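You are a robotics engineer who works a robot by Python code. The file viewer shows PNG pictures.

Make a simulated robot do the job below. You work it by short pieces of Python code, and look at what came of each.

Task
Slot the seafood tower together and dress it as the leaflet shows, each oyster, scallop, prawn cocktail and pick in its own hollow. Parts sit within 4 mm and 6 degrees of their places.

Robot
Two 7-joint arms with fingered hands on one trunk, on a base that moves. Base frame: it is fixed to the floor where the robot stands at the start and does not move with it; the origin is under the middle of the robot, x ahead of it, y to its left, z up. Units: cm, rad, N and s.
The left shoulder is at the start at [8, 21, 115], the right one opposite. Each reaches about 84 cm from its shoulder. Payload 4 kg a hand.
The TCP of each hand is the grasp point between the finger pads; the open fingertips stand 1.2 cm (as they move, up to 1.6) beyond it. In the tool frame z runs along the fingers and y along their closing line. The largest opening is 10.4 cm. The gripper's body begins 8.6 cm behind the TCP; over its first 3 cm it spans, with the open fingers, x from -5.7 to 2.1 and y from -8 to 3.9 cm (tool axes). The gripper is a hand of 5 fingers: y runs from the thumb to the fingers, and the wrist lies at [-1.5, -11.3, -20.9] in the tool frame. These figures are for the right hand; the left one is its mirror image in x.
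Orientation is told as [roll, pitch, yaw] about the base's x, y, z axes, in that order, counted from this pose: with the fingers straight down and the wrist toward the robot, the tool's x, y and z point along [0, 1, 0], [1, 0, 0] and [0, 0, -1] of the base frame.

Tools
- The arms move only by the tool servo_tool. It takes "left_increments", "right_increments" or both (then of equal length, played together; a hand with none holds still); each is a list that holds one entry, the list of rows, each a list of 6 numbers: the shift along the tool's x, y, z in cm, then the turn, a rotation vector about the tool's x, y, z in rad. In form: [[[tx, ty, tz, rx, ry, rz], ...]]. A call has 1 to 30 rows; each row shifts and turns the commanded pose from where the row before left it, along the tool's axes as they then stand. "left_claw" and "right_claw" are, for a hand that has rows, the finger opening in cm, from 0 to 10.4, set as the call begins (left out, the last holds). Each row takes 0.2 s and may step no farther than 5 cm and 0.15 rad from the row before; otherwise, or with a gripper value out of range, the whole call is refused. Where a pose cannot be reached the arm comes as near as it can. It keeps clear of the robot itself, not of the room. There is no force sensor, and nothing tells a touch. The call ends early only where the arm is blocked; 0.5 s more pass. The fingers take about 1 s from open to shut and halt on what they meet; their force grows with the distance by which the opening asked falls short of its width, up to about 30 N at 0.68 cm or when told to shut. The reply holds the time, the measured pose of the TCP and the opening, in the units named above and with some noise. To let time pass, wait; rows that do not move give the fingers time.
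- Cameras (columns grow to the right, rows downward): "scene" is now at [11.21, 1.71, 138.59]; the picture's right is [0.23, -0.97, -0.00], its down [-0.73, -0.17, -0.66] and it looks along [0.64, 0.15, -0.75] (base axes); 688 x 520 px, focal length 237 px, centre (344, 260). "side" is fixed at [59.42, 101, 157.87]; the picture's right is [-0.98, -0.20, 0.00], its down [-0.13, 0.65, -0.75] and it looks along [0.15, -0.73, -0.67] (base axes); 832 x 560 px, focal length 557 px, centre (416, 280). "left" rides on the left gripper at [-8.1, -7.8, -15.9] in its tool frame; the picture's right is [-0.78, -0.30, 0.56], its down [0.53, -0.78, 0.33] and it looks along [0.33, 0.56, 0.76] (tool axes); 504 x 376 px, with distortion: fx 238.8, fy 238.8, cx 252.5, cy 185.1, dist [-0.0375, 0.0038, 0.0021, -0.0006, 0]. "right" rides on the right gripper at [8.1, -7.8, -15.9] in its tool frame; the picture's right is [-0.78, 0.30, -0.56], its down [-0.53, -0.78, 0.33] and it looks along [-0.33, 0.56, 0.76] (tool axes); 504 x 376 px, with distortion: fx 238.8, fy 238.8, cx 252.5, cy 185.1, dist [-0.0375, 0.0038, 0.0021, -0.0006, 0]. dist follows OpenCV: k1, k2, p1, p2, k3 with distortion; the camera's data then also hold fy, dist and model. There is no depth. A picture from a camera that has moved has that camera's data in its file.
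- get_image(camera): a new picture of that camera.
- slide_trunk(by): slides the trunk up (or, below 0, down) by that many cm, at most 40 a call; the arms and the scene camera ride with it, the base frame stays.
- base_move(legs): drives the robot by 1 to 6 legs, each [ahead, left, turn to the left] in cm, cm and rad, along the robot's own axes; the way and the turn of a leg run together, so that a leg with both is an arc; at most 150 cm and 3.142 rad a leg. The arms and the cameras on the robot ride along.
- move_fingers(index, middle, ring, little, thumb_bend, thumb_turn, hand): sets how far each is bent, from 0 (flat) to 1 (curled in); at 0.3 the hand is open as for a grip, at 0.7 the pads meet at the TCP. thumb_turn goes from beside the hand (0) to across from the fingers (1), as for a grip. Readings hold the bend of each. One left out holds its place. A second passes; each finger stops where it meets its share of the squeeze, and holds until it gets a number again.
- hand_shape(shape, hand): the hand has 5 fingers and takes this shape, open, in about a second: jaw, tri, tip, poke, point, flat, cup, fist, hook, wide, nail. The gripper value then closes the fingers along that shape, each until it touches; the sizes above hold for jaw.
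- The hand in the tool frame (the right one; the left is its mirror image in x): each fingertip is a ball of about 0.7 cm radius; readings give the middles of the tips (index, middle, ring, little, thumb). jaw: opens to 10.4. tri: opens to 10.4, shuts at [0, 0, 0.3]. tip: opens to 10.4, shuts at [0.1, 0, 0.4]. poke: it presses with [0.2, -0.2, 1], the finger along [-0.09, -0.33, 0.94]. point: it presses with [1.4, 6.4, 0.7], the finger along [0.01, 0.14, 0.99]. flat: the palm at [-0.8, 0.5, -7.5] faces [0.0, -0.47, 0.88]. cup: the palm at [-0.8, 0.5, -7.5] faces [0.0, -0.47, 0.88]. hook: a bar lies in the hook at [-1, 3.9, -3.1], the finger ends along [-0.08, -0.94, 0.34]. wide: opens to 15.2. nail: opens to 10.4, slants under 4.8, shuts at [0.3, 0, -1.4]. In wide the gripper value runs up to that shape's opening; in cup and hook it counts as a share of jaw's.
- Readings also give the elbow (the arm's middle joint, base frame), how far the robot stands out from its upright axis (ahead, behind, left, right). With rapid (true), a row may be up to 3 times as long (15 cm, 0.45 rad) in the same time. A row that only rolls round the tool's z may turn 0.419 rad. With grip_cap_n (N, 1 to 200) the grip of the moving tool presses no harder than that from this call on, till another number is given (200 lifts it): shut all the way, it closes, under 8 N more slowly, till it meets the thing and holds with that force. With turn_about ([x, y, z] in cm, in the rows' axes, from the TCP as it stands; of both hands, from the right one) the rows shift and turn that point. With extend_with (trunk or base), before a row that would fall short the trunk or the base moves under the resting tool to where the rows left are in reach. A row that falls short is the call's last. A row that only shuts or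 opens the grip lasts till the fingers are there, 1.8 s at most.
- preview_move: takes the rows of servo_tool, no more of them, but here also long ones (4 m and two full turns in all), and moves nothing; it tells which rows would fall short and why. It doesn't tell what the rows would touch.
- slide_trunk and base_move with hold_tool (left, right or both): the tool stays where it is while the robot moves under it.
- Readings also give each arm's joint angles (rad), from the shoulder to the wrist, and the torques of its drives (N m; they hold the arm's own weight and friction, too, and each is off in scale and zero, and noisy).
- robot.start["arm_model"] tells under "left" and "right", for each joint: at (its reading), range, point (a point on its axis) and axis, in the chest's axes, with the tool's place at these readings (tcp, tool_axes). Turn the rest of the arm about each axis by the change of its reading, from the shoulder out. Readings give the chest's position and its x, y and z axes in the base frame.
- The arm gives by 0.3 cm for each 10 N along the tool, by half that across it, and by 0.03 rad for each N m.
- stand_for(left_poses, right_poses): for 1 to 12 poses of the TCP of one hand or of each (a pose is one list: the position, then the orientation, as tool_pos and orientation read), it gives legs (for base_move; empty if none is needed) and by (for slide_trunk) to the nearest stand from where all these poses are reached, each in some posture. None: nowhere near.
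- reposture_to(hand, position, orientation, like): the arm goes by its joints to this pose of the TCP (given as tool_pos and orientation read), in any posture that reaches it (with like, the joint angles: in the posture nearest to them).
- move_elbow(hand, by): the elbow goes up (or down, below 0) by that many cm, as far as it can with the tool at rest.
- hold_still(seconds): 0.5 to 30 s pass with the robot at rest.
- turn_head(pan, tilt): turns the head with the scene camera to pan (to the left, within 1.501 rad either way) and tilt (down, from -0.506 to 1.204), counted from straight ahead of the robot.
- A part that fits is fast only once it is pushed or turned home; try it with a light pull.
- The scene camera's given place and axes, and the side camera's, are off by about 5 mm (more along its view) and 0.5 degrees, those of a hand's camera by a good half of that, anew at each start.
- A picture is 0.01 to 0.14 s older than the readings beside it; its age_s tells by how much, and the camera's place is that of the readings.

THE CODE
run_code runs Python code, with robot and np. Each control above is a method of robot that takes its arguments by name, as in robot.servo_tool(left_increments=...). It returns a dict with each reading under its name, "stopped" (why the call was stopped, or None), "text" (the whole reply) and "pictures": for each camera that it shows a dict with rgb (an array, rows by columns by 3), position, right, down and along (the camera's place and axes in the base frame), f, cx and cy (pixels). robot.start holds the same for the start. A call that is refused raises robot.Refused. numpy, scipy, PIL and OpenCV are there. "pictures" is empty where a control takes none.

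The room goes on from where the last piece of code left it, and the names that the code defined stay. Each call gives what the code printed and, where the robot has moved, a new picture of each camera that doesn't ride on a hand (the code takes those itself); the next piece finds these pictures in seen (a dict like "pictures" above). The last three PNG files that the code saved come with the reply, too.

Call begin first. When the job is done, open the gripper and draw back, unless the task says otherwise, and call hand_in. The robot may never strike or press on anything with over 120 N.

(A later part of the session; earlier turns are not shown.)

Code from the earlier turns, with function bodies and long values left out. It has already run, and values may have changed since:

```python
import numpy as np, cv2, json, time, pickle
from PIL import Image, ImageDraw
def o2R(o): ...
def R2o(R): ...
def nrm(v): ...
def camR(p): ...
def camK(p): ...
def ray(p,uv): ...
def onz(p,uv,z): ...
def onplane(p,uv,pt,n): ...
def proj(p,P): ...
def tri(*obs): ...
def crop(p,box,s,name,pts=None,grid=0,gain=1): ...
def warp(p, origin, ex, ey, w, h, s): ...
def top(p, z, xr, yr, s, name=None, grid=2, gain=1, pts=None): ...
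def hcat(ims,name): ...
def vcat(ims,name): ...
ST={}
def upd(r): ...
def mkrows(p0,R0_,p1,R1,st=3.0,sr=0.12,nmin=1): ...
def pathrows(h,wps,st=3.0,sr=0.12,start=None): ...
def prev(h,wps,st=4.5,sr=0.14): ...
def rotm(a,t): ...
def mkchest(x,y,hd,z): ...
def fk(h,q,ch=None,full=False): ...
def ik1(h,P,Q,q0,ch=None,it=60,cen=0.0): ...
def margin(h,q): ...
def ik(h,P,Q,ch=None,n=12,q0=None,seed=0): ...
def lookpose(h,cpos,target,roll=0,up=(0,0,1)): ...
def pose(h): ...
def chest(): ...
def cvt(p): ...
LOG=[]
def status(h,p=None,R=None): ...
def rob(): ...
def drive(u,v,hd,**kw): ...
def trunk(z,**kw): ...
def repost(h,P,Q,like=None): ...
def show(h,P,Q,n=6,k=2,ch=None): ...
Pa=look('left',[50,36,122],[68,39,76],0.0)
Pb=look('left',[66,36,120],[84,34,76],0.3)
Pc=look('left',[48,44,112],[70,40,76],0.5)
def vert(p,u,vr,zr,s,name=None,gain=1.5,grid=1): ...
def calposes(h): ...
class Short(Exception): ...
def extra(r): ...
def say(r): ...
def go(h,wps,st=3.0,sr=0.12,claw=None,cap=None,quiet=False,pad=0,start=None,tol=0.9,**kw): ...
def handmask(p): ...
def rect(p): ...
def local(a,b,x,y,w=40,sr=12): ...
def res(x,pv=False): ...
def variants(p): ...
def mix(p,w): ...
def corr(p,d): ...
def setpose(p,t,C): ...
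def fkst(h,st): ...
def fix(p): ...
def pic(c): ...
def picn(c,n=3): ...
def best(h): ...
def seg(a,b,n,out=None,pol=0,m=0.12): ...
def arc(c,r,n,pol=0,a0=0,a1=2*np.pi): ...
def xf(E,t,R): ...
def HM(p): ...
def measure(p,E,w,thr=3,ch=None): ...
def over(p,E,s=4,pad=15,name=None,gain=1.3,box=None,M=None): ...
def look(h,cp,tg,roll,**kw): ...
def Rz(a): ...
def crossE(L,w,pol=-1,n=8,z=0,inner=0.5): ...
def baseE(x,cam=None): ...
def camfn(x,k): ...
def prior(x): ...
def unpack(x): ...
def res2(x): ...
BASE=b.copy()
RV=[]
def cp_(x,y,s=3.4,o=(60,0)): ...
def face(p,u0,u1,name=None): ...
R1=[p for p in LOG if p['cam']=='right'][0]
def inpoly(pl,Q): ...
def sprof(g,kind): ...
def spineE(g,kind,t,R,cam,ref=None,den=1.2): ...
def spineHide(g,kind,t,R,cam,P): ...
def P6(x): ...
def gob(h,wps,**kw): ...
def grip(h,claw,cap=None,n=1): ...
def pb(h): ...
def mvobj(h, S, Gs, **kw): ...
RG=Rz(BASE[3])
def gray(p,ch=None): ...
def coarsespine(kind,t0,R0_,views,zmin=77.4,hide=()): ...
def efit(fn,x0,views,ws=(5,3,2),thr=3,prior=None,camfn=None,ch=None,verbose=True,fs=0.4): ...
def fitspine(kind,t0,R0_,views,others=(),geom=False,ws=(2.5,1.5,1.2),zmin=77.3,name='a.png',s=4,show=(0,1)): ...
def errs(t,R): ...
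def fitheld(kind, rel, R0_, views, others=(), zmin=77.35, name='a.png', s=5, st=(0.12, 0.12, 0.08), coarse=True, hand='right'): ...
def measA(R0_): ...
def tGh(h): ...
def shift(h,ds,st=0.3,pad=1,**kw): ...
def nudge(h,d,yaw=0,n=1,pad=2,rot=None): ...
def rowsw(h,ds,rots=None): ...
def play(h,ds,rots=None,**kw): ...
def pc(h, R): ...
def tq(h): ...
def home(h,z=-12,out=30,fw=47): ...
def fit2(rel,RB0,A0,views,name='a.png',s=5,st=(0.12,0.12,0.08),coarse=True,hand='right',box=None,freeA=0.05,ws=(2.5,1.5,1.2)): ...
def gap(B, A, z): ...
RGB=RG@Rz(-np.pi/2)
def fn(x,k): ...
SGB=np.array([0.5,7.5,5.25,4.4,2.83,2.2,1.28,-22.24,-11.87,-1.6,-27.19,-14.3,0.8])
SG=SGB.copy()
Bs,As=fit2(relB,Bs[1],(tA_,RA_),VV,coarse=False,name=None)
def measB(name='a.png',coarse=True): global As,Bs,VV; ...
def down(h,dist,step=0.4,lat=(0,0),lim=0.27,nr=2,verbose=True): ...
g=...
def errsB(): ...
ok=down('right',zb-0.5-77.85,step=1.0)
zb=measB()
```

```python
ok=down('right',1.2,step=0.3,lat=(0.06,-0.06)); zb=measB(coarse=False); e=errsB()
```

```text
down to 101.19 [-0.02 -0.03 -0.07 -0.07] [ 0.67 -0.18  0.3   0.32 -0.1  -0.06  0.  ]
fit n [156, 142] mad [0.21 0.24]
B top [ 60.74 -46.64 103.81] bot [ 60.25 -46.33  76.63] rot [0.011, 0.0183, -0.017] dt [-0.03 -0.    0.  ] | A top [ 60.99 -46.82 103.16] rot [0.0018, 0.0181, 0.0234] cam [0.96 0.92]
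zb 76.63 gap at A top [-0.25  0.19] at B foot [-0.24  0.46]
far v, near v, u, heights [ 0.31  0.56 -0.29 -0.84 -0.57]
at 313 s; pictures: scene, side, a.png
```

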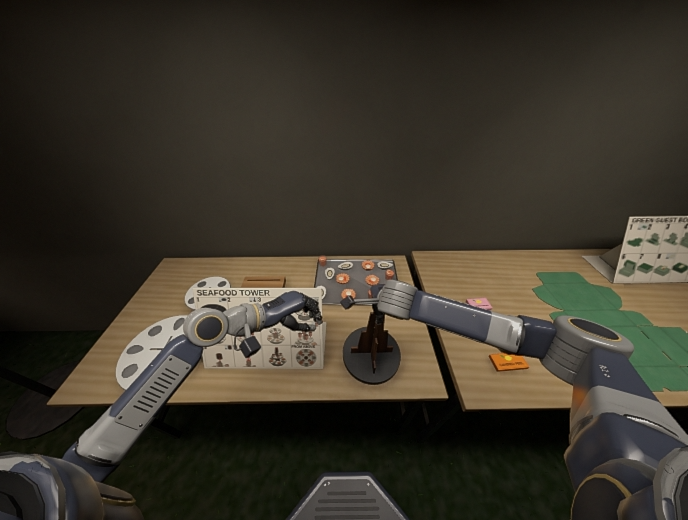

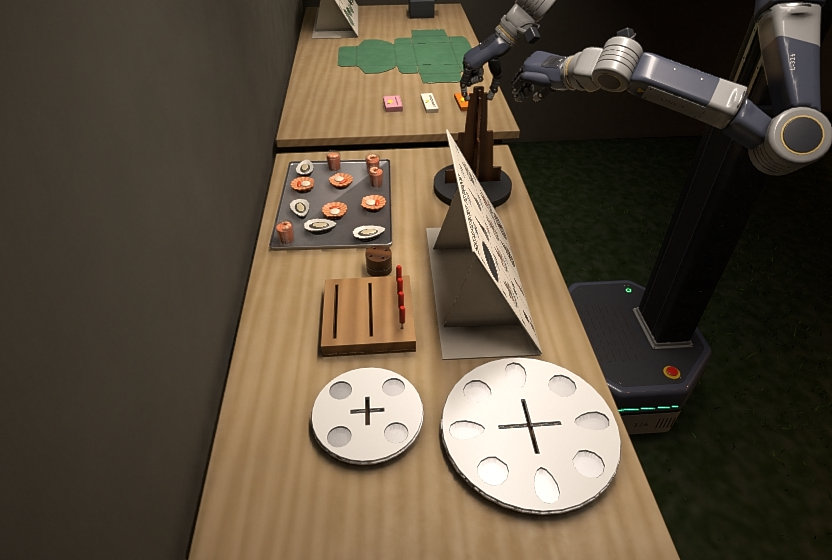

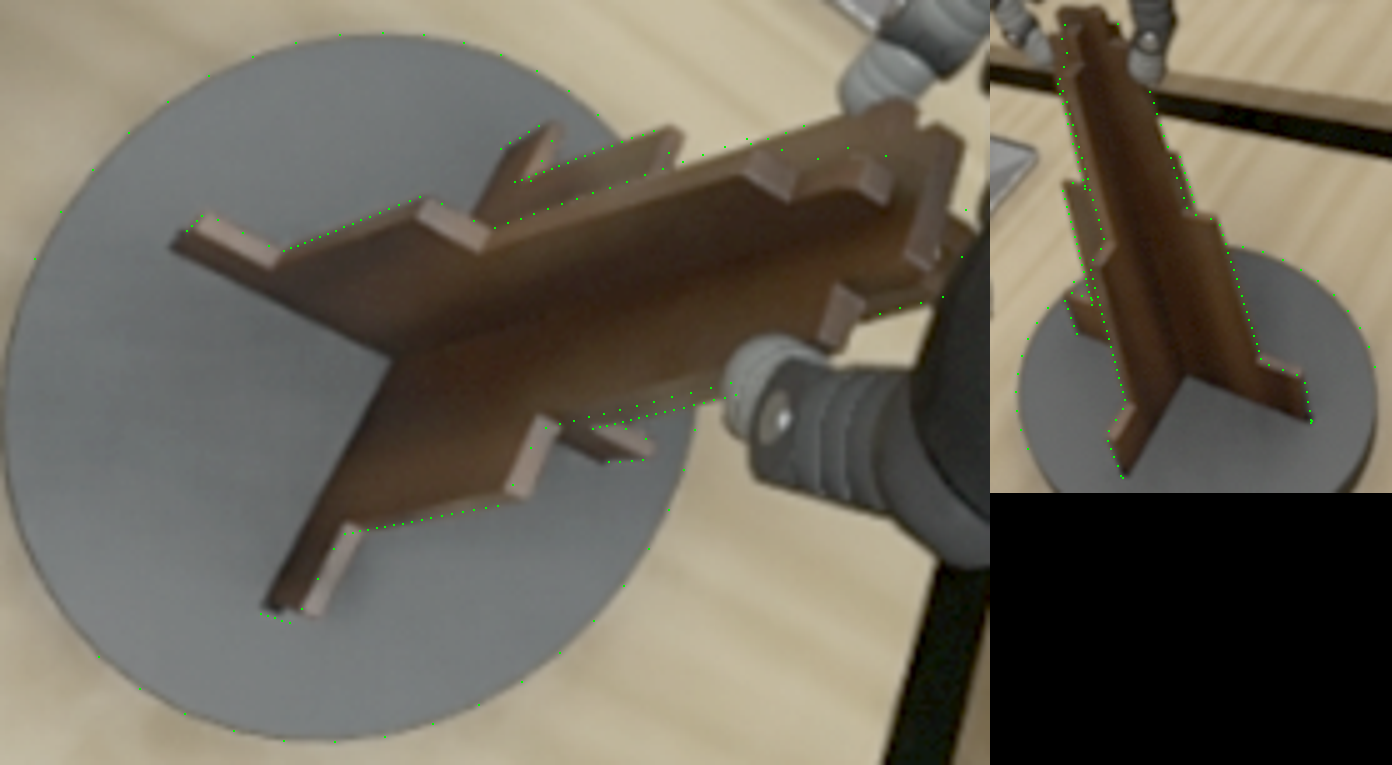

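```python
ok=down('right',1.5,step=0.25,lat=(-0.12,-0.05)); pb('right')
play('right',[[0,0,0.12]]*2+[[0,0,0]])
grip('right',5.0,n=4); grip('right',6.5,n=4)
t,R=pose('right'); go('right',[(t+[0,0,8],R)],st=1.5,pad=1)
TV=[picn('right',2),picn('left',2)]
go('right',[([64,-56,110],o2R([0.2,0.0,0.6]))],pad=2); TV.append(picn('right',2))
go('right',[([56,-56,108],o2R([0.35,-0.3,0.1]))],pad=2); TV.append(picn('right',2))
def towerE(A,B,c,rA=None,rB=None,den=1.6):
    EA=spineE(SG,'A',*A,c,rA,den);EB=spineE(SGB,'B',*B,c,rB,den); return EA,EB
A0=(np.array([BASE[0],BASE[1],103.16]),RG); B0=(A0[0],RGB)
hcat([over(p,np.vstack(towerE(A0,B0,p['position'])),4.5,gain=1.6) for p in TV[2:]],'a.png')
```

```text
CONTACT at z 100.60 [-0.05 -0.    0.25  0.41] [-0.5  -1.79 -1.98 -2.57  0.63 -0.24 -0.11]
right best [ 60.73 -46.62 100.6 ] [-0.034, 0.0012, 0.0283]
right open 4.99 tips [[0.01, 3.08, 0.38], [-0.89, -0.35, -4.9], [-2.52, -0.68, -5.69], [-3.64, -0.81, -6.16], [0.05, -3.27, 0.29]] bend [0.51, 0.94, 0.96, 0.96, 0.5, 1.0]
right open 6.35 tips [[-0.02, 4.01, 0.41], [-0.91, -0.3, -4.73], [-2.47, -0.69, -5.45], [-3.64, -0.81, -6.16], [0.04, -3.98, 0.29]] bend [0.45, 0.93, 0.95, 0.96, 0.45, 1.0]
right pos [ 60.74 -46.74 108.33] ori [-0.037, 0.002, 0.029] open 6.40 err [-0.03 -0.13 -0.32] 0.004 q [ 0.58  1.25 -1.56  1.75  0.66 -1.4   1.16] elb [ 38.98 -76.16 126.33] t 322
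right pos [ 63.99 -56.03 109.81] ori [0.202, -0.006, 0.594] open 6.40 err [-0.01 -0.03 -0.19] 0.009 q [ 0.93  1.25 -1.42  1.45  1.5  -1.04 -0.1 ] elb [ 31.94 -82.87 126.32] t 324
right pos [ 56.08 -56.15 108.21] ori [0.351, -0.297, 0.102] open 6.40 err [ 0.08 -0.15  0.21] 0.004 q [ 1.54  0.82 -1.73  2.03  0.77 -0.77  0.47] elb [ 15.15 -81.33 115.79] t 326
at 326 s; pictures: scene, side, a.png
```

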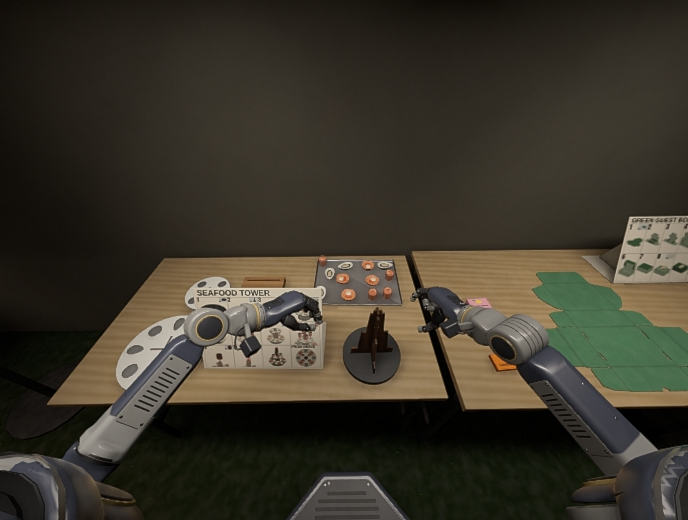

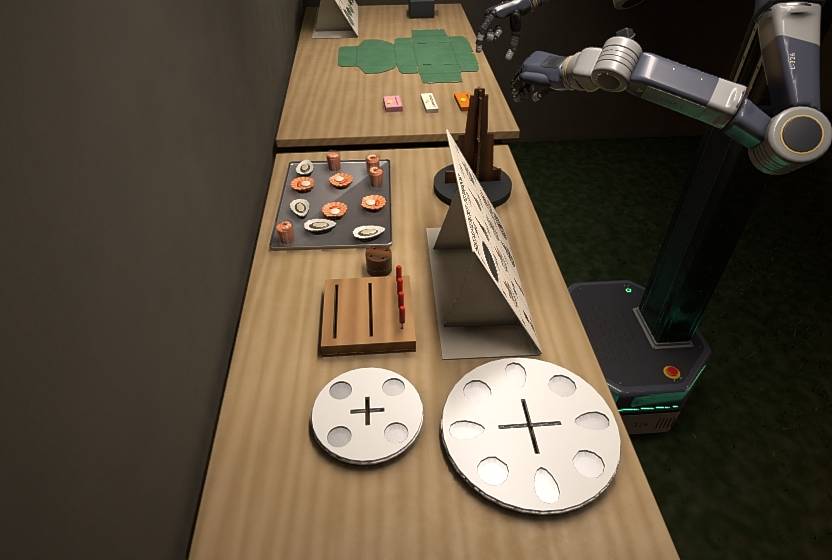

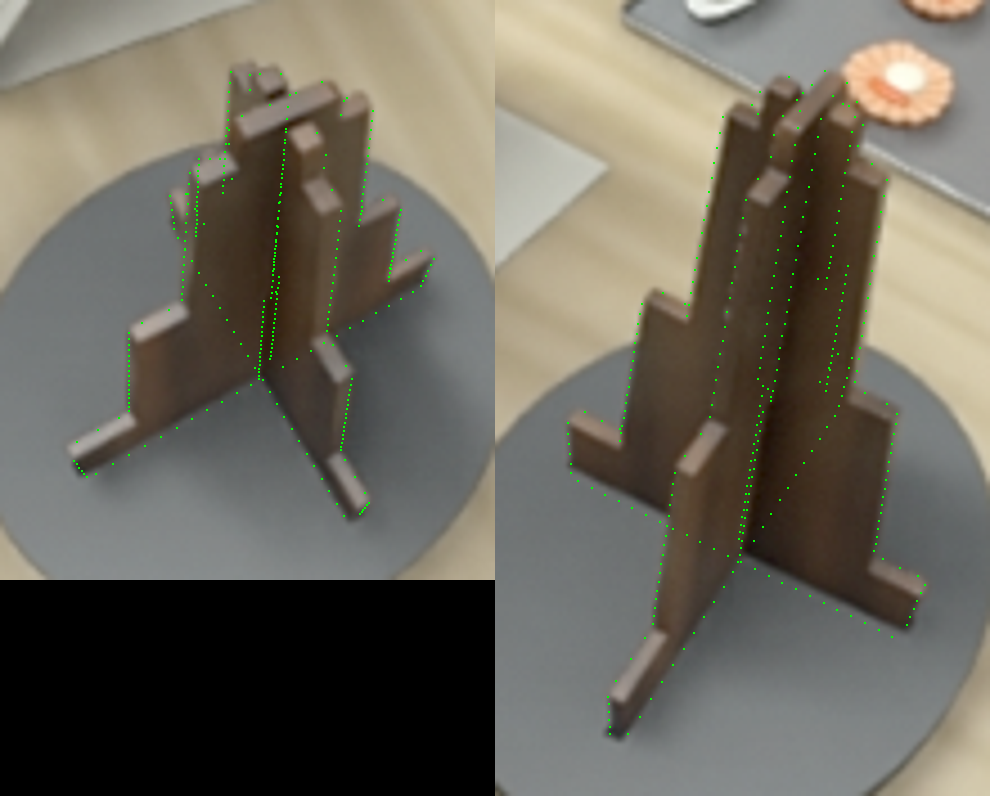

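```python
go('right',[([52,-62,118],o2R([0.1,-0.2,0.3]))],quiet=True)
go('left',[([50,-14,120],o2R([-0.15,-0.25,-0.4]))],quiet=True)
drive(-8,-38,0)
say(robot.hand_shape(shape='jaw',hand='right'))
Pr=np.array([50,-50,122.]);Qr=o2R([0,0,0.0]); show('right',Pr,Qr,n=1)
P,Q=lookpose('left',np.array([38,-20,130.]),np.array([56,-47,126.]),0.6); show('left',P,Q,n=2)
```

```text
robot [ -8.2  -38.05   0.01 135.98]
[ 50. -50. 122.] [0. 0. 0.] m0.55 q[ 0.59  1.61 -1.37  1.56  1.08 -1.4   0.97] e[ 24.03 -77.08 136.98]*
[ 49.84 -34.5  124.63] [-0.06 -0.83 -1.27] m0.78 q[ 0.44  0.92 -0.62  1.22  1.82 -1.23 -1.04] e[ 19.72  -5.9  116.59]* | m0.69 q[ 0.72  1.48 -1.65  1.22 -0.1   0.82  1.56] e[ 20.59   4.4  133.34]
at 332 s; pictures: scene, side
```

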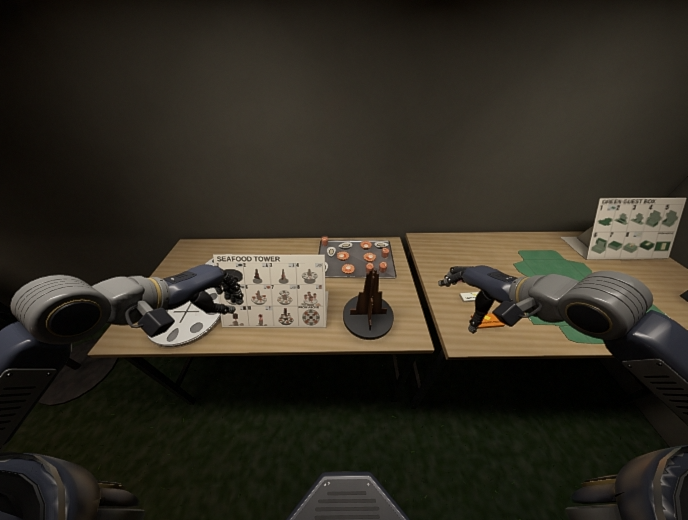

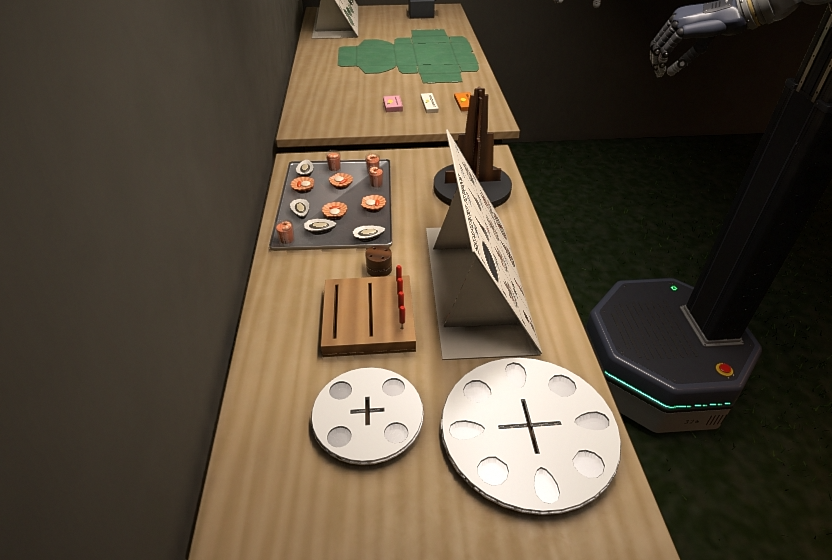

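```python
go('right',[([43,-53,121],Qr)],pad=1)
P,Q=lookpose('left',np.array([37,-23,128.]),np.array([54,-49,126.]),0.6); go('left',[(P,Q)],pad=2)
def sideview(p,label):
    t,R=pose('right'); a=warp(p,t+R@[0.6,-8,-12],R[:,1],R[:,2],18,16,30); a=(255*(a/255.)**(1/2.2)).astype(np.uint8); im=Image.fromarray(a); d=ImageDraw.Draw(im)
    for y in range(-8,10,2):
        d.text(((y+8)*30,2),str(y),fill=(0,255,255))
        for z in range(-12,4,2): d.ellipse([(y+8)*30-1,(z+12)*30-1,(y+8)*30+1,(z+12)*30+1],fill=(0,255,255))
    for z in range(-10,4,2): d.text((2,(z+12)*30),str(z),fill=(0,255,255))
    for f in (ST['right_fingertips'][0],ST['right_fingertips'][4]): d.ellipse([(f[1]+8-.7)*30,(f[2]+12-.7)*30,(f[1]+8+.7)*30,(f[2]+12+.7)*30],outline=(0,255,0))
    d.text((400,460),label,fill=(255,255,0)); return im
ims=[]
for c_ in (10.4,7,4,1.5):
    grip('right',c_,n=5); ims.append(sideview(picn('left',3),'jaw %g'%c_))
vcat([hcat(ims[:2],None),hcat(ims[2:],None)],'a.png')
```

```text
right pos [ 42.85 -53.14 120.93] ori [0.001, -0.002, 0.004] open 10.24 err [-0.15 -0.14 -0.07] 0.005 q [ 0.8   1.56 -1.33  1.88  1.06 -1.49  1.05] elb [ 20.02 -81.57 135.39] t 333
left pos [ 48.94 -37.84 123.7 ] ori [-0.044, -0.886, -1.293] open 0.41 err [ 0.07 -0.01 -0.02] 0.007 q [ 0.55  0.96 -0.94  1.29  2.08 -0.99 -1.15] elb [ 18.85  -2.73 117.51] t 336
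right open 10.24 tips [[0.6, 5.53, 0.32], [-1.09, 5.98, 0.42], [-2.61, 5.85, -0.03], [-4.23, 5.72, -1.9], [0.03, -5.87, 0.13]] bend [0.32, 0.3, 0.3, 0.32, 0.33, 0.97]
right open 7.31 tips [[0.64, 4.21, 0.44], [-1.08, 4.23, 0.36], [-2.67, 4.33, -0.03], [-4.07, 4.09, -1.12], [0.02, -4.29, 0.3]] bend [0.43, 0.43, 0.43, 0.45, 0.42, 0.99]
right open 3.84 tips [[0.61, 2.7, 0.42], [-1.16, 2.66, 0.41], [-2.71, 2.81, 0.03], [-4.18, 2.87, -1.16], [0.01, -2.87, 0.3]] bend [0.54, 0.55, 0.55, 0.55, 0.56, 1.0]
right open 1.54 tips [[0.56, 1.55, 0.45], [-1.06, 1.49, 0.4], [-2.7, 1.61, 0.09], [-4.25, 1.68, -1.2], [0.02, -1.51, 0.35]] bend [0.65, 0.64, 0.64, 0.64, 0.64, 1.0]
at 343 s; pictures: scene, side, a.png
```

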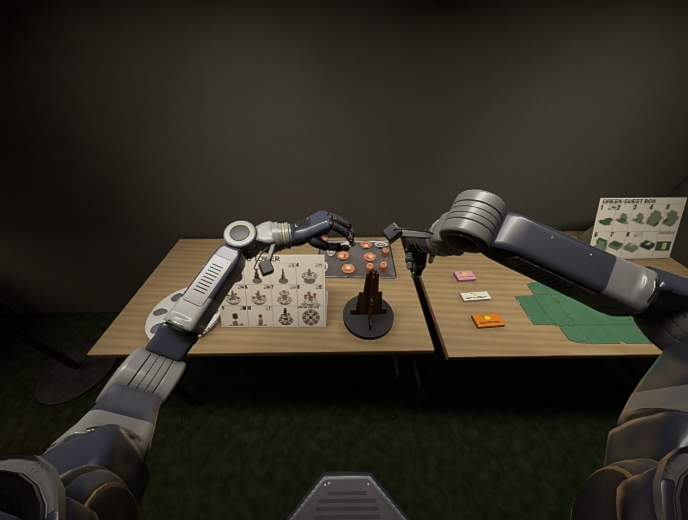

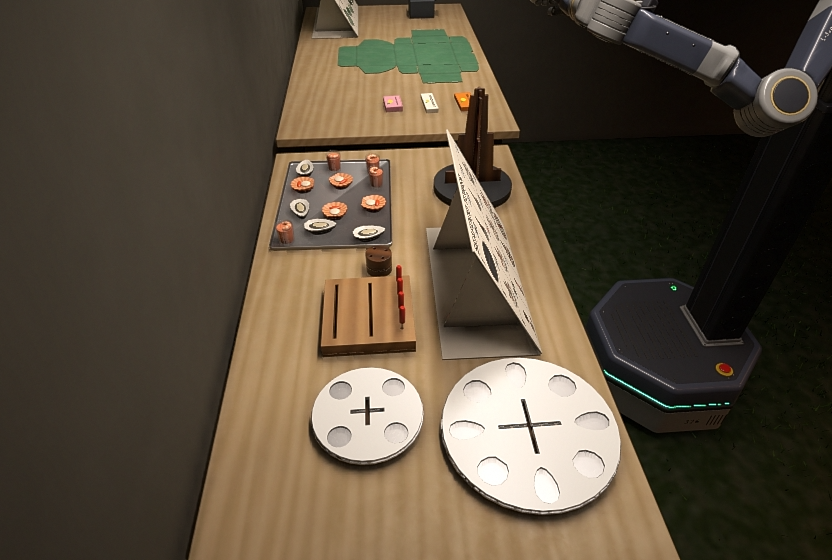

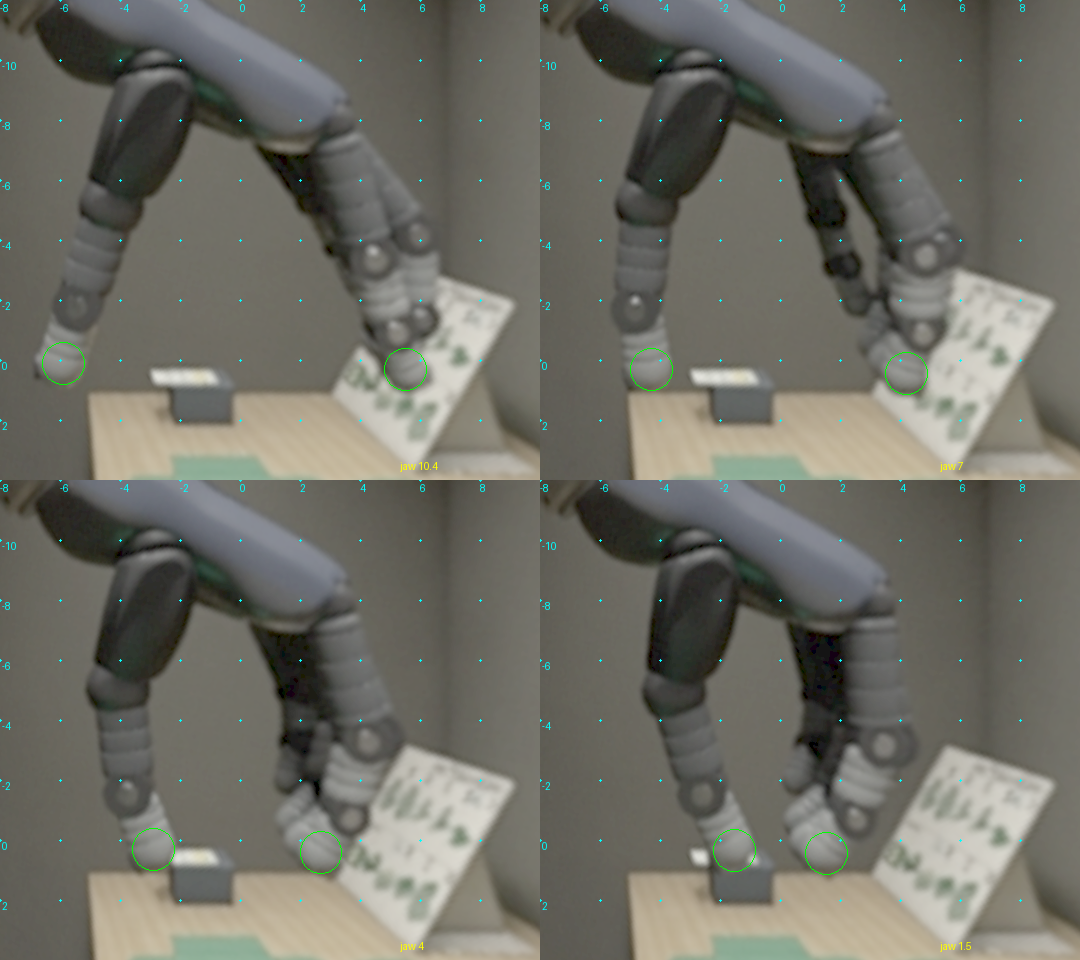

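```python
pB=[p for p in LOG if p['cam']=='right' and 245<p['st']['time_s']<252][0]
PV=[Pa,Pb,Pc,pB,RV[0],RV[1],R1]
def plateE(x,cam,ref,n=60):
    rim=arc([0,0,0],x[4],n,0); d=np.array(cam)-np.array(ref[:3]); vis=(xf(rim,0,Rz(ref[3]))[:,6:9]@d)<ref[4]
    return xf(np.vstack([rim[vis],crossE(x[5],x[6],-1,5 if ref[4]>12 else 3,inner=0.4)]),x[:3],Rz(x[3]))
def fitplate(x0,views,ws=(5,3,2,1.5)):
    n=len(views); cf=lambda x,k:corr(views[k],x[7+6*k:13+6*k]); sig=np.tile([.045]*3+[.001]*3,n)
    x=efit(lambda x,k:plateE(x,views[k]['position'],x0),np.r_[x0,np.zeros(6*n)],views,ws=ws,thr=8,camfn=cf,prior=lambda x:x[7:]/sig*0.6)
    print(np.round(x[:7],3).tolist(),np.abs(x[7:]/sig).reshape(n,6).max(1)); return x[:7]
BIG=fitplate([61.4,29,77.3,0,15,10.8,0.7],[Pa,Pb,Pc,pB])
SM=fitplate([88.7,24.5,77.3,0,9.8,5.9,0.7],PV)
hcat([top(Pc,BIG[2],(45,78),(12,46),26,None,pts=plateE(BIG,Pc['position'],BIG)[:,:3]),top(pB,SM[2],(77,100),(13,36),36,None,pts=plateE(SM,pB['position'],SM)[:,:3])],'a.png')
def rimpose(h,c,o,al,r,ztip,tip):
    # middle fingertip (tip, tool frame) at radius r along o, at height ztip
    o=np.array([o[0],o[1],0.]); y=o*np.cos(al)-np.array([0,0,1])*np.sin(al); z=-np.array([0,0,1.])*np.cos(al)-o*np.sin(al); R=np.array([np.cross(y,z),y,z]).T
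    return np.r_[c[:2],ztip]+o*r-R@np.array(tip),R
TIP={'right':[-1.1,2.35,0.4],'left':[1.1,2.35,0.4]}
for hd,d,zc in ((-0.785,42,125),(-0.785,50,125),(-0.785,46,135),(-0.5,46,125)):
    ch=mkchest(BIG[0]-d*np.cos(hd),BIG[1]-d*np.sin(hd),hd,zc); print(ch[0],hd)
    for h,s in(('right',-1),('left',1)):
        P,Q=rimpose(h,BIG,s*np.array([np.sin(0.785),np.cos(0.785)]),0.52,15,75.9,TIP[h]); show(h,P,Q,n=8,k=3,ch=ch)
```

```text
fit n [84, 88, 88, 83] mad [0.11 0.09 0.13 0.07]
[61.566, 29.3, 77.533, 0.014, 14.585, 10.561, 0.722] [0.26 0.52 0.69 0.91]
fit n [67, 68, 66, 67, 66, 66, 66] mad [0.05 0.07 0.08 0.05 0.07 0.06 0.06]
[88.699, 24.659, 77.374, 0.015, 9.398, 5.796, 0.753] [0.39 0.45 0.76 0.36 0.96 0.17 0.14]
[ 31.86  58.99 125.  ] -0.785
[53.04 19.21 77.41] [ 0.    0.52 -2.36] m0.70 q[-1.1   0.99  1.87  1.46  2.03  1.2  -2.07] e[ 46.21  48.37 109.18] | m0.61 q[-1.15  0.76  1.64  1.46 -0.89 -1.4   1.2 ] e[ 41.32  48.04 103.48] | m0.59 q[ 0.63  1.11 -1.98  1.46 -2.09  1.27 -0.53] e[ 24.94  11.62 112.4 ]
[71.65 37.83 77.41] [0.   0.52 0.79] m0.70 q[-1.1   1.    1.86  1.46  2.02  1.2  -2.07] e[ 42.54  44.8  109.24] | m0.61 q[-1.16  0.77  1.64  1.46 -0.89 -1.4   1.2 ] e[ 42.85  49.67 103.53] | m0.59 q[ 0.62  1.11 -1.98  1.46 -2.09  1.27 -0.52] e[ 79.38  65.9  112.35]
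[ 26.2   64.64 125.  ] -0.785
[53.04 19.21 77.41] [ 0.    0.52 -2.36] m0.81 q[-0.81  1.07  1.75  1.12  1.84  1.16 -1.95] e[ 43.31  47.09 110.96] | m0.72 q[ 0.46  1.13 -1.85  1.12 -1.97  1.24 -0.75] e[ 23.95  17.88 112.87] | m0.71 q[-0.82  0.92  1.52  1.12 -1.08 -1.3   1.25] e[ 40.66  47.31 106.87]
[71.65 37.83 77.41] [0.   0.52 0.79] m0.81 q[-0.82  1.07  1.75  1.12  1.84  1.16 -1.94] e[ 43.82  47.69 111.  ] | m0.72 q[ 0.45  1.13 -1.85  1.12 -1.97  1.24 -0.74] e[ 73.09  66.92 112.82] | m0.71 q[-0.83  0.92  1.52  1.12 -1.08 -1.3   1.26] e[ 43.59  50.33 106.91]
[ 29.03  61.81 135.  ] -0.785
[53.04 19.21 77.41] [ 0.    0.52 -2.36] m0.83 q[-0.84  0.64  1.38  0.96 -0.81 -1.17  1.41] e[ 37.11  44.46 110.7 ] | m0.78 q[-0.84  0.85  1.79  0.96  1.99  1.   -1.86] e[ 42.35  44.67 115.5 ] | m0.69 q[ 0.41  0.54 -1.15  0.96  0.41 -1.31  2.1 ] e[ 23.47  27.14 108.97]*
[71.65 37.83 77.41] [0.   0.52 0.79] m0.83 q[-0.84  0.64  1.39  0.96 -0.82 -1.17  1.41] e[ 46.43  53.79 110.76] | m0.78 q[-0.84  0.85  1.78  0.96  1.98  1.   -1.86] e[ 46.25  48.65 115.52] | m0.67 q[ 0.35  0.49 -0.98  0.96  0.3  -1.34  2.05] e[ 62.01  67.16 108.03]
[ 21.2   51.35 125.  ] -0.5
[53.04 19.21 77.41] [ 0.    0.52 -2.36] m0.68 q[-1.13  0.9   1.76  1.45 -1.04 -1.33  1.43] e[ 35.92  44.94 106.68] | m0.68 q[-1.09  1.03  1.89  1.45  1.97  1.21 -1.78] e[ 38.45  45.44 110.07] | m0.60 q[ 0.61  1.1  -1.97  1.45 -2.06  1.29 -0.24] e[ 28.43   4.23 112.29]
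[71.65 37.83 77.41] [0.   0.52 0.79] m0.78 q[-0.83  1.06  1.73  1.12  1.88  1.15 -2.22] e[ 42.42  40.19 110.58] | m0.72 q[ 0.44  1.13 -1.85  1.12 -1.99  1.22 -1.01] e[ 65.57  66.47 112.83] | m0.65 q[-0.82  0.82  1.34  1.12 -0.91 -1.36  1.04] e[ 41.57  44.81 104.18]
at 343 s; pictures: a.png
```

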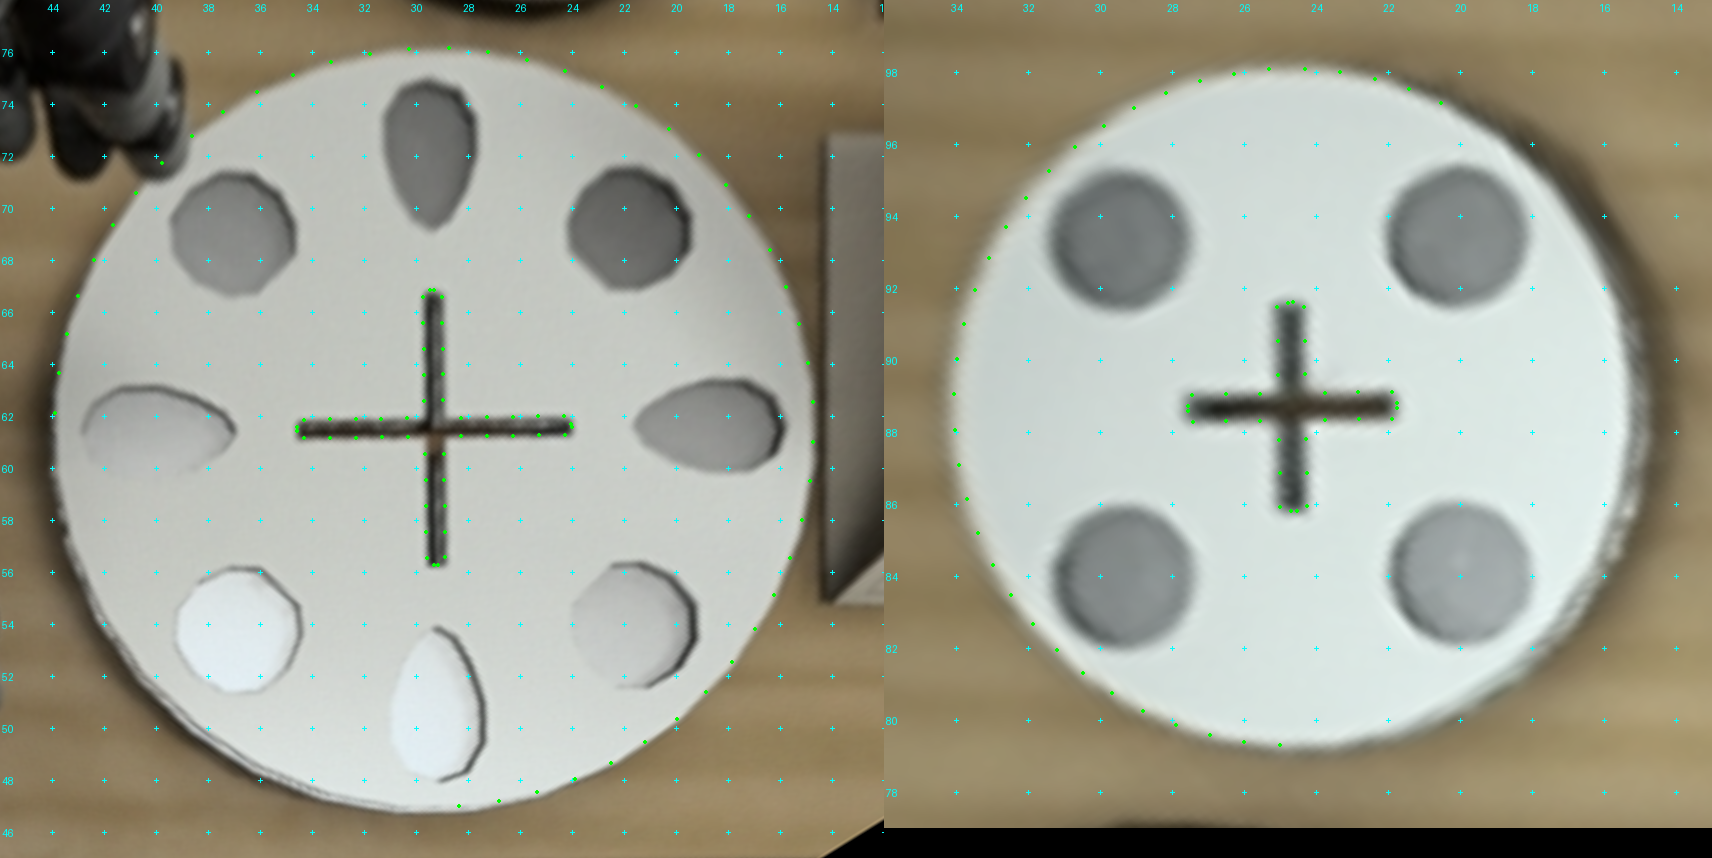

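```python
home('left'); home('right')
say(robot.turn_head(pan=0,tilt=1.0))
s=picn('scene',4); top(s,0.5,(-40,100),(-130,80),6,'a.png',grid=10,gain=3)
d=picn('side',3); hcat([top(d,24,(-45,30),(-75,0),8,None,grid=5,gain=2.2),top(s,24,(-45,30),(-75,0),8,None,grid=5,gain=2.2)],'b.png'); print(rob())
```

```text
left pos [ 38.97  -7.36 124.  ] ori [-0.099, -0.197, -0.291] open 0.41 err [0.1  0.16 0.07] 0.003 q [ 1.45  1.35 -1.16  1.91  1.49 -1.18  0.12] elb [  0.88  12.25 128.89] t 345
right pos [ 39.44 -67.39 124.2 ] ori [0.105, -0.2, 0.308] open 1.54 err [ 0.03 -0.02  0.05] 0.005 q [ 1.46  1.38 -1.18  1.92  1.51 -1.15  0.13] elb [  1.85 -88.18 129.45] t 347
[ -8.01 -38.1    0.01 136.17]
at 348 s; pictures: scene, side, a.png, b.png
```

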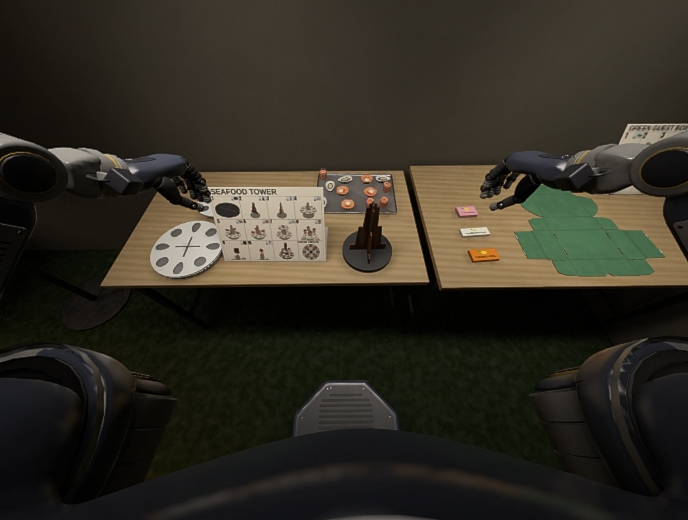

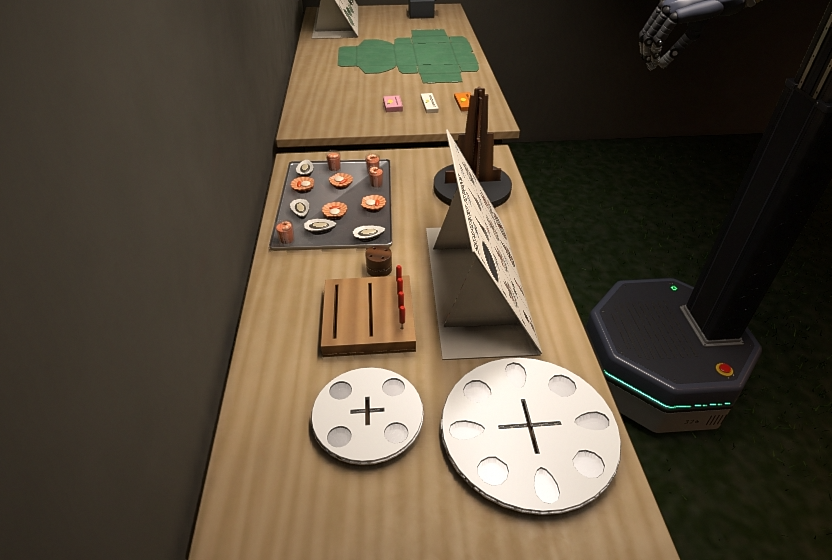

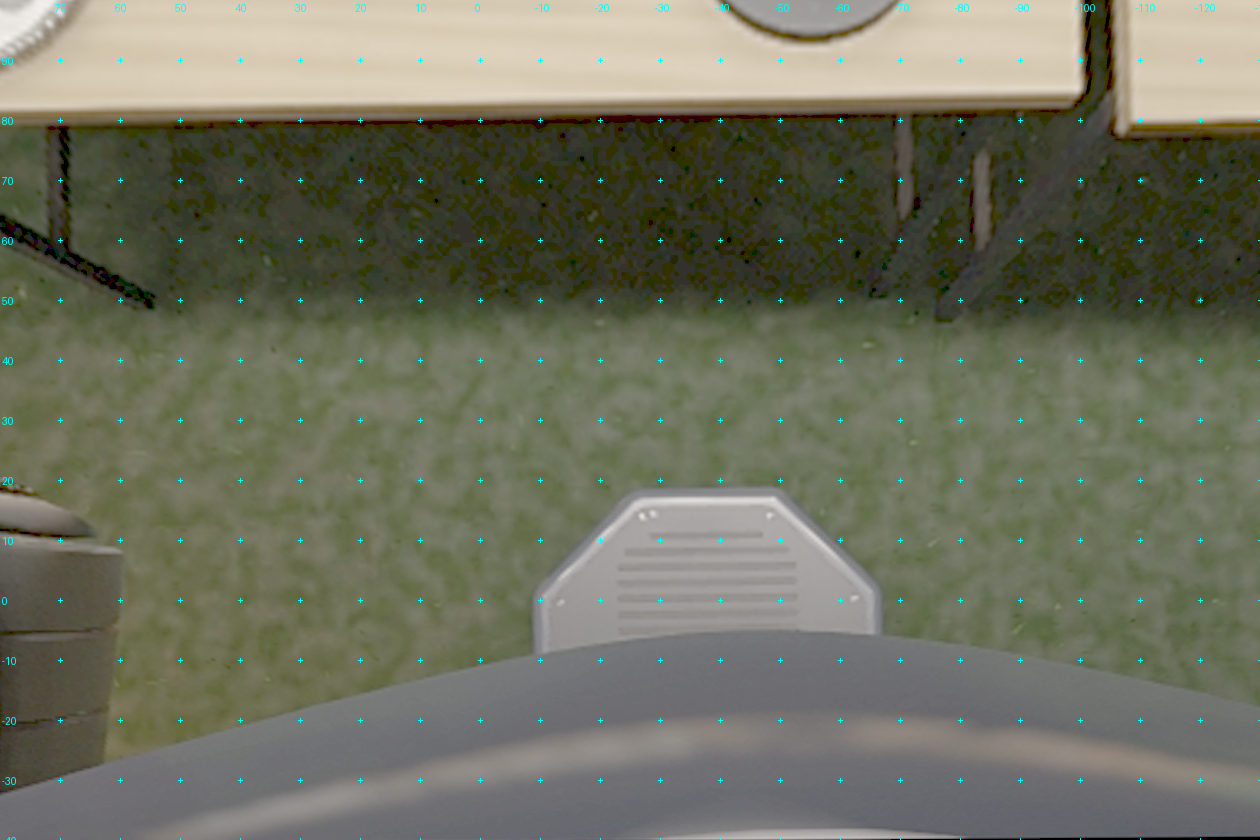

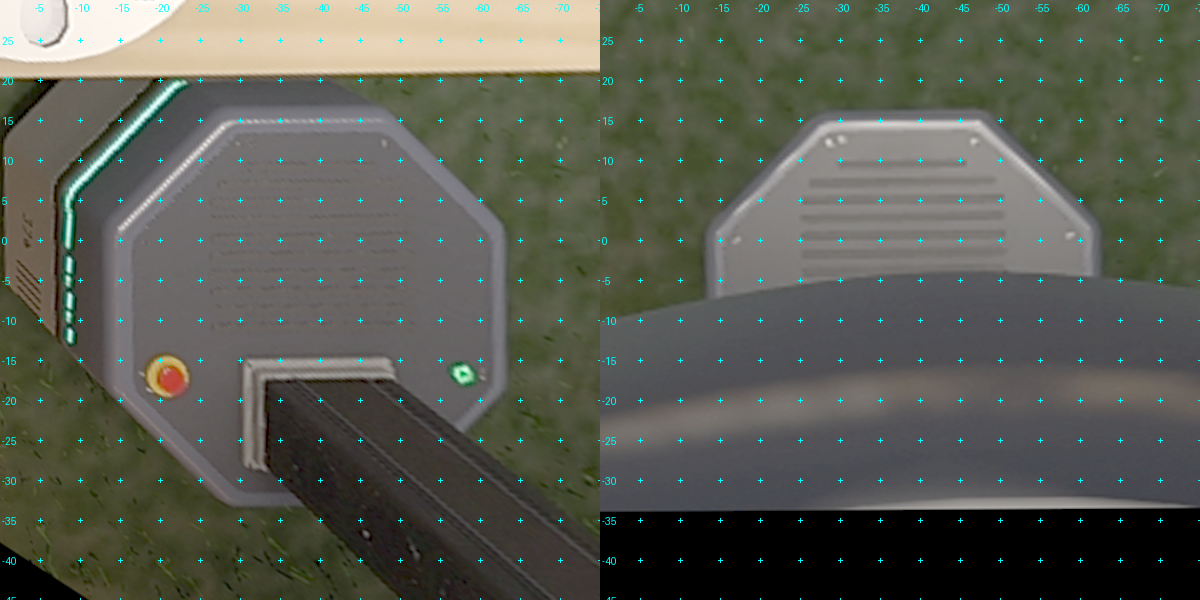

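```python
say(robot.turn_head(pan=1.1,tilt=0.6)); s1=pic('scene')
drive(-8,20,0)
say(robot.turn_head(pan=1.2,tilt=0.6)); s2=pic('scene')
say(robot.turn_head(pan=-1.2,tilt=0.6)); s3=pic('scene')
hcat([crop(s,None,0.9,None,gain=2.2,grid=80) for s in (s1,s2)],'a.png'); crop(s3,None,1,'b.png',gain=2.2)
say(robot.turn_head(pan=0,tilt=0.85))
```

```text
robot [ -8.03  19.94   0.01 135.98]
at 359 s; pictures: scene, side, a.png, b.png
```

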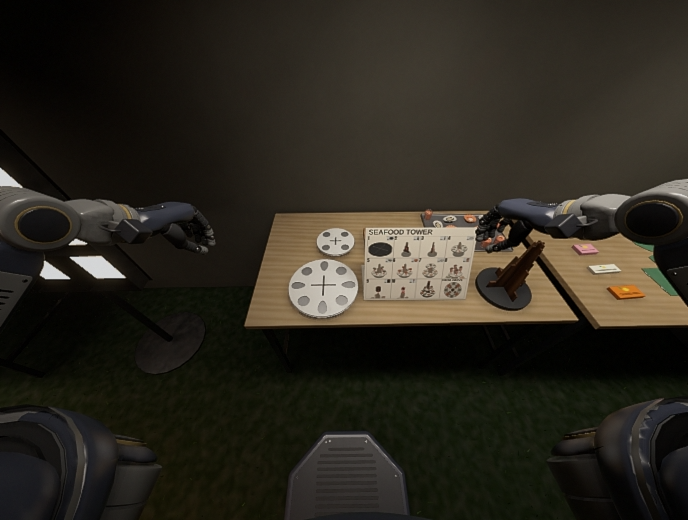

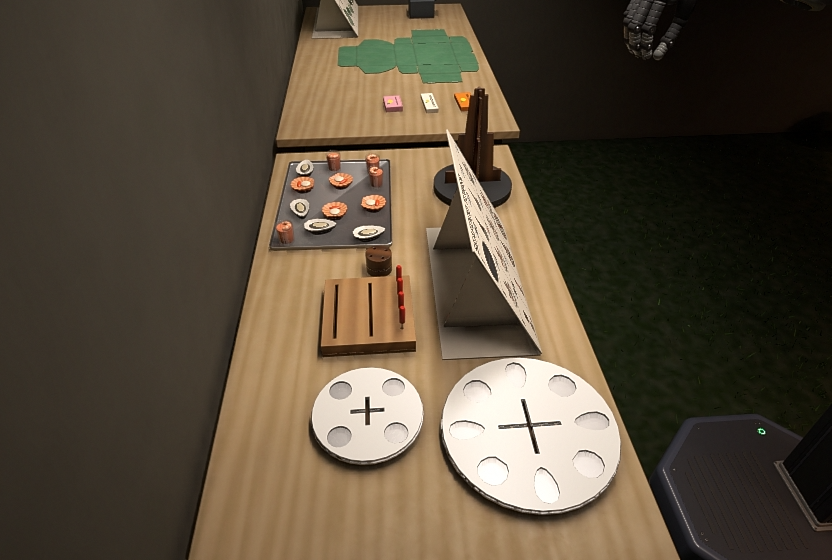

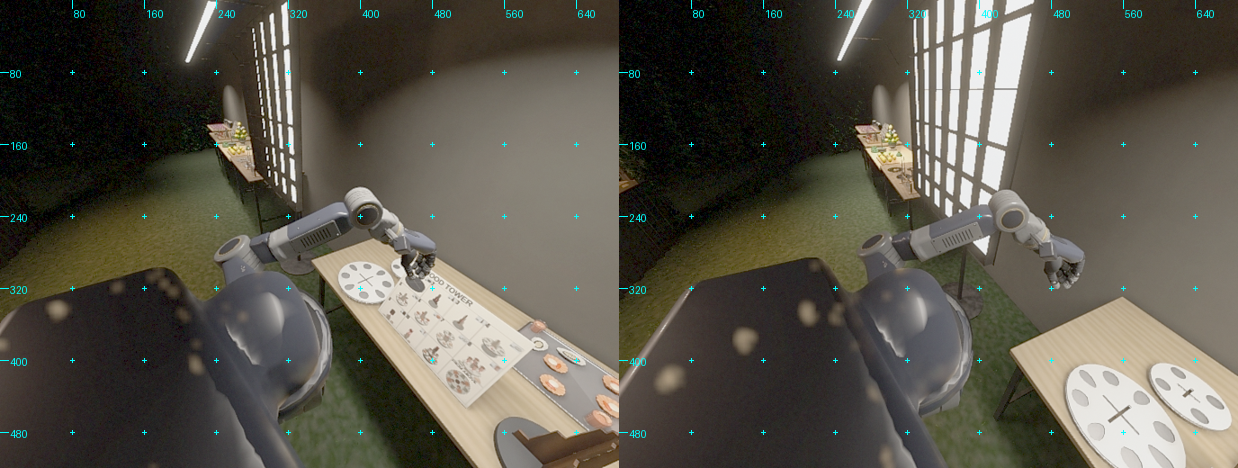

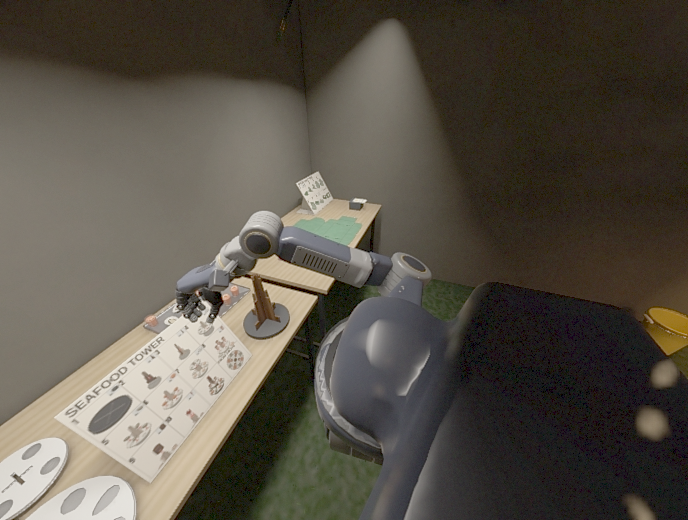

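```python
print(tri((s1,(287,194)),(s2,(329,217))),tri((s1,(329,253)),(s2,(414,290))))
BIG[2]=77.45
hd=-np.pi/4+BIG[3]; d=59
for zc in (117,122,130):
    ch=mkchest(BIG[0]-d*np.cos(hd),BIG[1]-d*np.sin(hd),hd,zc); print(ch[0])
    P,Q=rimpose('right',BIG,-np.array([-np.sin(hd),np.cos(hd)]),0.52,14.6,75.9,TIP['right'])
    for q0 in ([0.4,0.6,-1.1,1,0.4,-1.3,2.1],[0.4,1.0,-1.4,1,0.6,-1.3,2.3],[0.45,1.13,-1.85,1.12,-1.97,1.24,-0.74]):
        q,e=ik1('right',P,Q,q0,ch); print(q,round(e,2),margin('right',q),fk('right',q,ch,True)[2][3])
```

```text
(array([ 47.56, 188.95,  88.11]), array([1.02, 1.02])) (array([51.65, 91.05, 85.11]), array([6.88, 6.88]))
[ 19.28  70.44 117.  ]
[ 0.18  1.01 -0.94  0.79  0.65 -1.61  2.  ] 0.0 0.40114734224562665 [ 23.27  28.83 100.28]
[ 0.25  1.12 -1.26  0.79  0.93 -1.52  2.08] 0.0 0.48428950933052883 [ 22.7   26.36 103.47]
[ 0.26  1.29 -1.69  0.79 -1.8   1.37 -0.99] 0.0 0.6420820233700859 [ 23.28  24.22 109.09]
[ 19.28  70.44 122.  ]
[ 0.14  0.98 -0.96  0.65  0.65 -1.47  1.98] 0.0 0.5420848736455994 [ 23.78  29.89 104.4 ]
[ 0.19  1.06 -1.27  0.65  0.92 -1.4   2.04] 0.0 0.6090876955332767 [ 23.52  27.72 107.02]
[ 0.2   1.2  -1.7   0.66 -1.82  1.27 -1.03] 0.0 0.6204103081253763 [ 24.37  25.71 111.62]
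[ 19.28  70.44 130.  ]
[-0.03  0.98 -0.94  0.26  0.7  -1.18  1.88] 0.0 0.22055114176105534 [ 27.04  32.5  112.41]
[-0.01  1.01 -1.23  0.26  0.97 -1.15  1.9 ] 0.0 0.22052054204134203 [ 27.09  31.42 113.61]
[-0.    1.06 -1.65  0.26 -1.77  1.1  -1.21] 0.0 0.2218848915225054 [ 27.73  30.34 115.67]
at 359 s; pictures: none, as the robot has not moved
```

```python
c0,_=tri((Pa,(209,30.5)),(Pb,(110.5,125)),(RV[0],(198,95.5)),(R1,(121.5,67.5))); print(c0,_)
def fn(x,k):
    R=Rz(x[3]); return xf(np.vstack([seg([0,0,0],[0,-38,0],30,[1,0,0],-1,.03),seg([0,0,0],[-35,0,0],30,[0,1,0],-1,.03)]),x[:3],R)
xt=efit(fn,np.r_[c0,0.012],[Pa,Pb,RV[0],R1,pB,Pc],ws=(3,2,1.5),thr=8); print(xt,efit.sd)
drive(-8,70,0); drive(-8,70,hd)
HD=hd; DD=58
def holdposes(c,hd,r,ztip,al=0.52,roll=0.10):
    out={}
    for h,s in(('right',-1),('left',1)):
        o=s*np.array([-np.sin(hd),np.cos(hd),0]); P,Q=rimpose(h,c,o,al,r,ztip,TIP[h]); tip=P+Q@np.array(TIP[h])
        Rr=rotm(o,roll*s); Q2=Rr@Q
        fw=np.array([np.cos(hd),np.sin(hd),0])
        if (Q2@[-TIP[h][0]/1.1,0,0])[2]<0: Q2=Rr.T@Q   # the index side must rise
        out[h]=(tip-Q2@np.array(TIP[h]),Q2)
    return out
x,y,a,zc=rob(); cA=np.array([x,y,0])+Rz(a)@[DD,0,0]
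H=holdposes(cA,a,17.5,75.9+(zc-117))
for h in H:
    q,e=ik1(h,*H[h],[0.2,1.05,-1.1,0.85,0.75,-1.55,2.05]); print(h,H[h][0],q,e)
    print([(H[h][0]+H[h][1]@(np.array(f)*[1 if h=='right' else -1,1,1]))[2].round(2) for f in ([0.6,2.35,0.43],[-1.1,2.35,0.4],[-2.7,2.45,0.04])])
```

```text
[114.17  60.04  74.84] [0.09 0.08 0.05 0.07]
fit n [60, 42, 56, 60, 30, 46] mad [0.11 0.1  0.16 0.13 0.22 0.1 ]
[114.17  60.    74.87   0.01] [0.03 0.02 0.02 0.  ]
robot [ -7.99  70.31   0.01 136.1 ]
STOPPED: stopped in leg 2: the robot was blocked (the scanner: something stands in an arm's way); the commanded pose is now the measured one
>> stopped in leg 2: the robot was blocked (the scanner: something stands in an arm's way); the commanded pose is now the measured one
robot [ -8.03  70.06  -0.15 135.98]
right [47.8  45.53 96.5 ] [ 0.39  0.97 -1.14  1.03  0.69 -1.55  2.08] 8.211098048651086e-09
[np.float64(95.02), np.float64(94.88), np.float64(94.98)]
left [52.62 76.47 96.5 ] [ 0.39  0.97 -1.14  1.03  0.69 -1.55  2.08] 8.67026369588501e-09
[np.float64(95.02), np.float64(94.88), np.float64(94.98)]
at 368 s; pictures: scene, side
```

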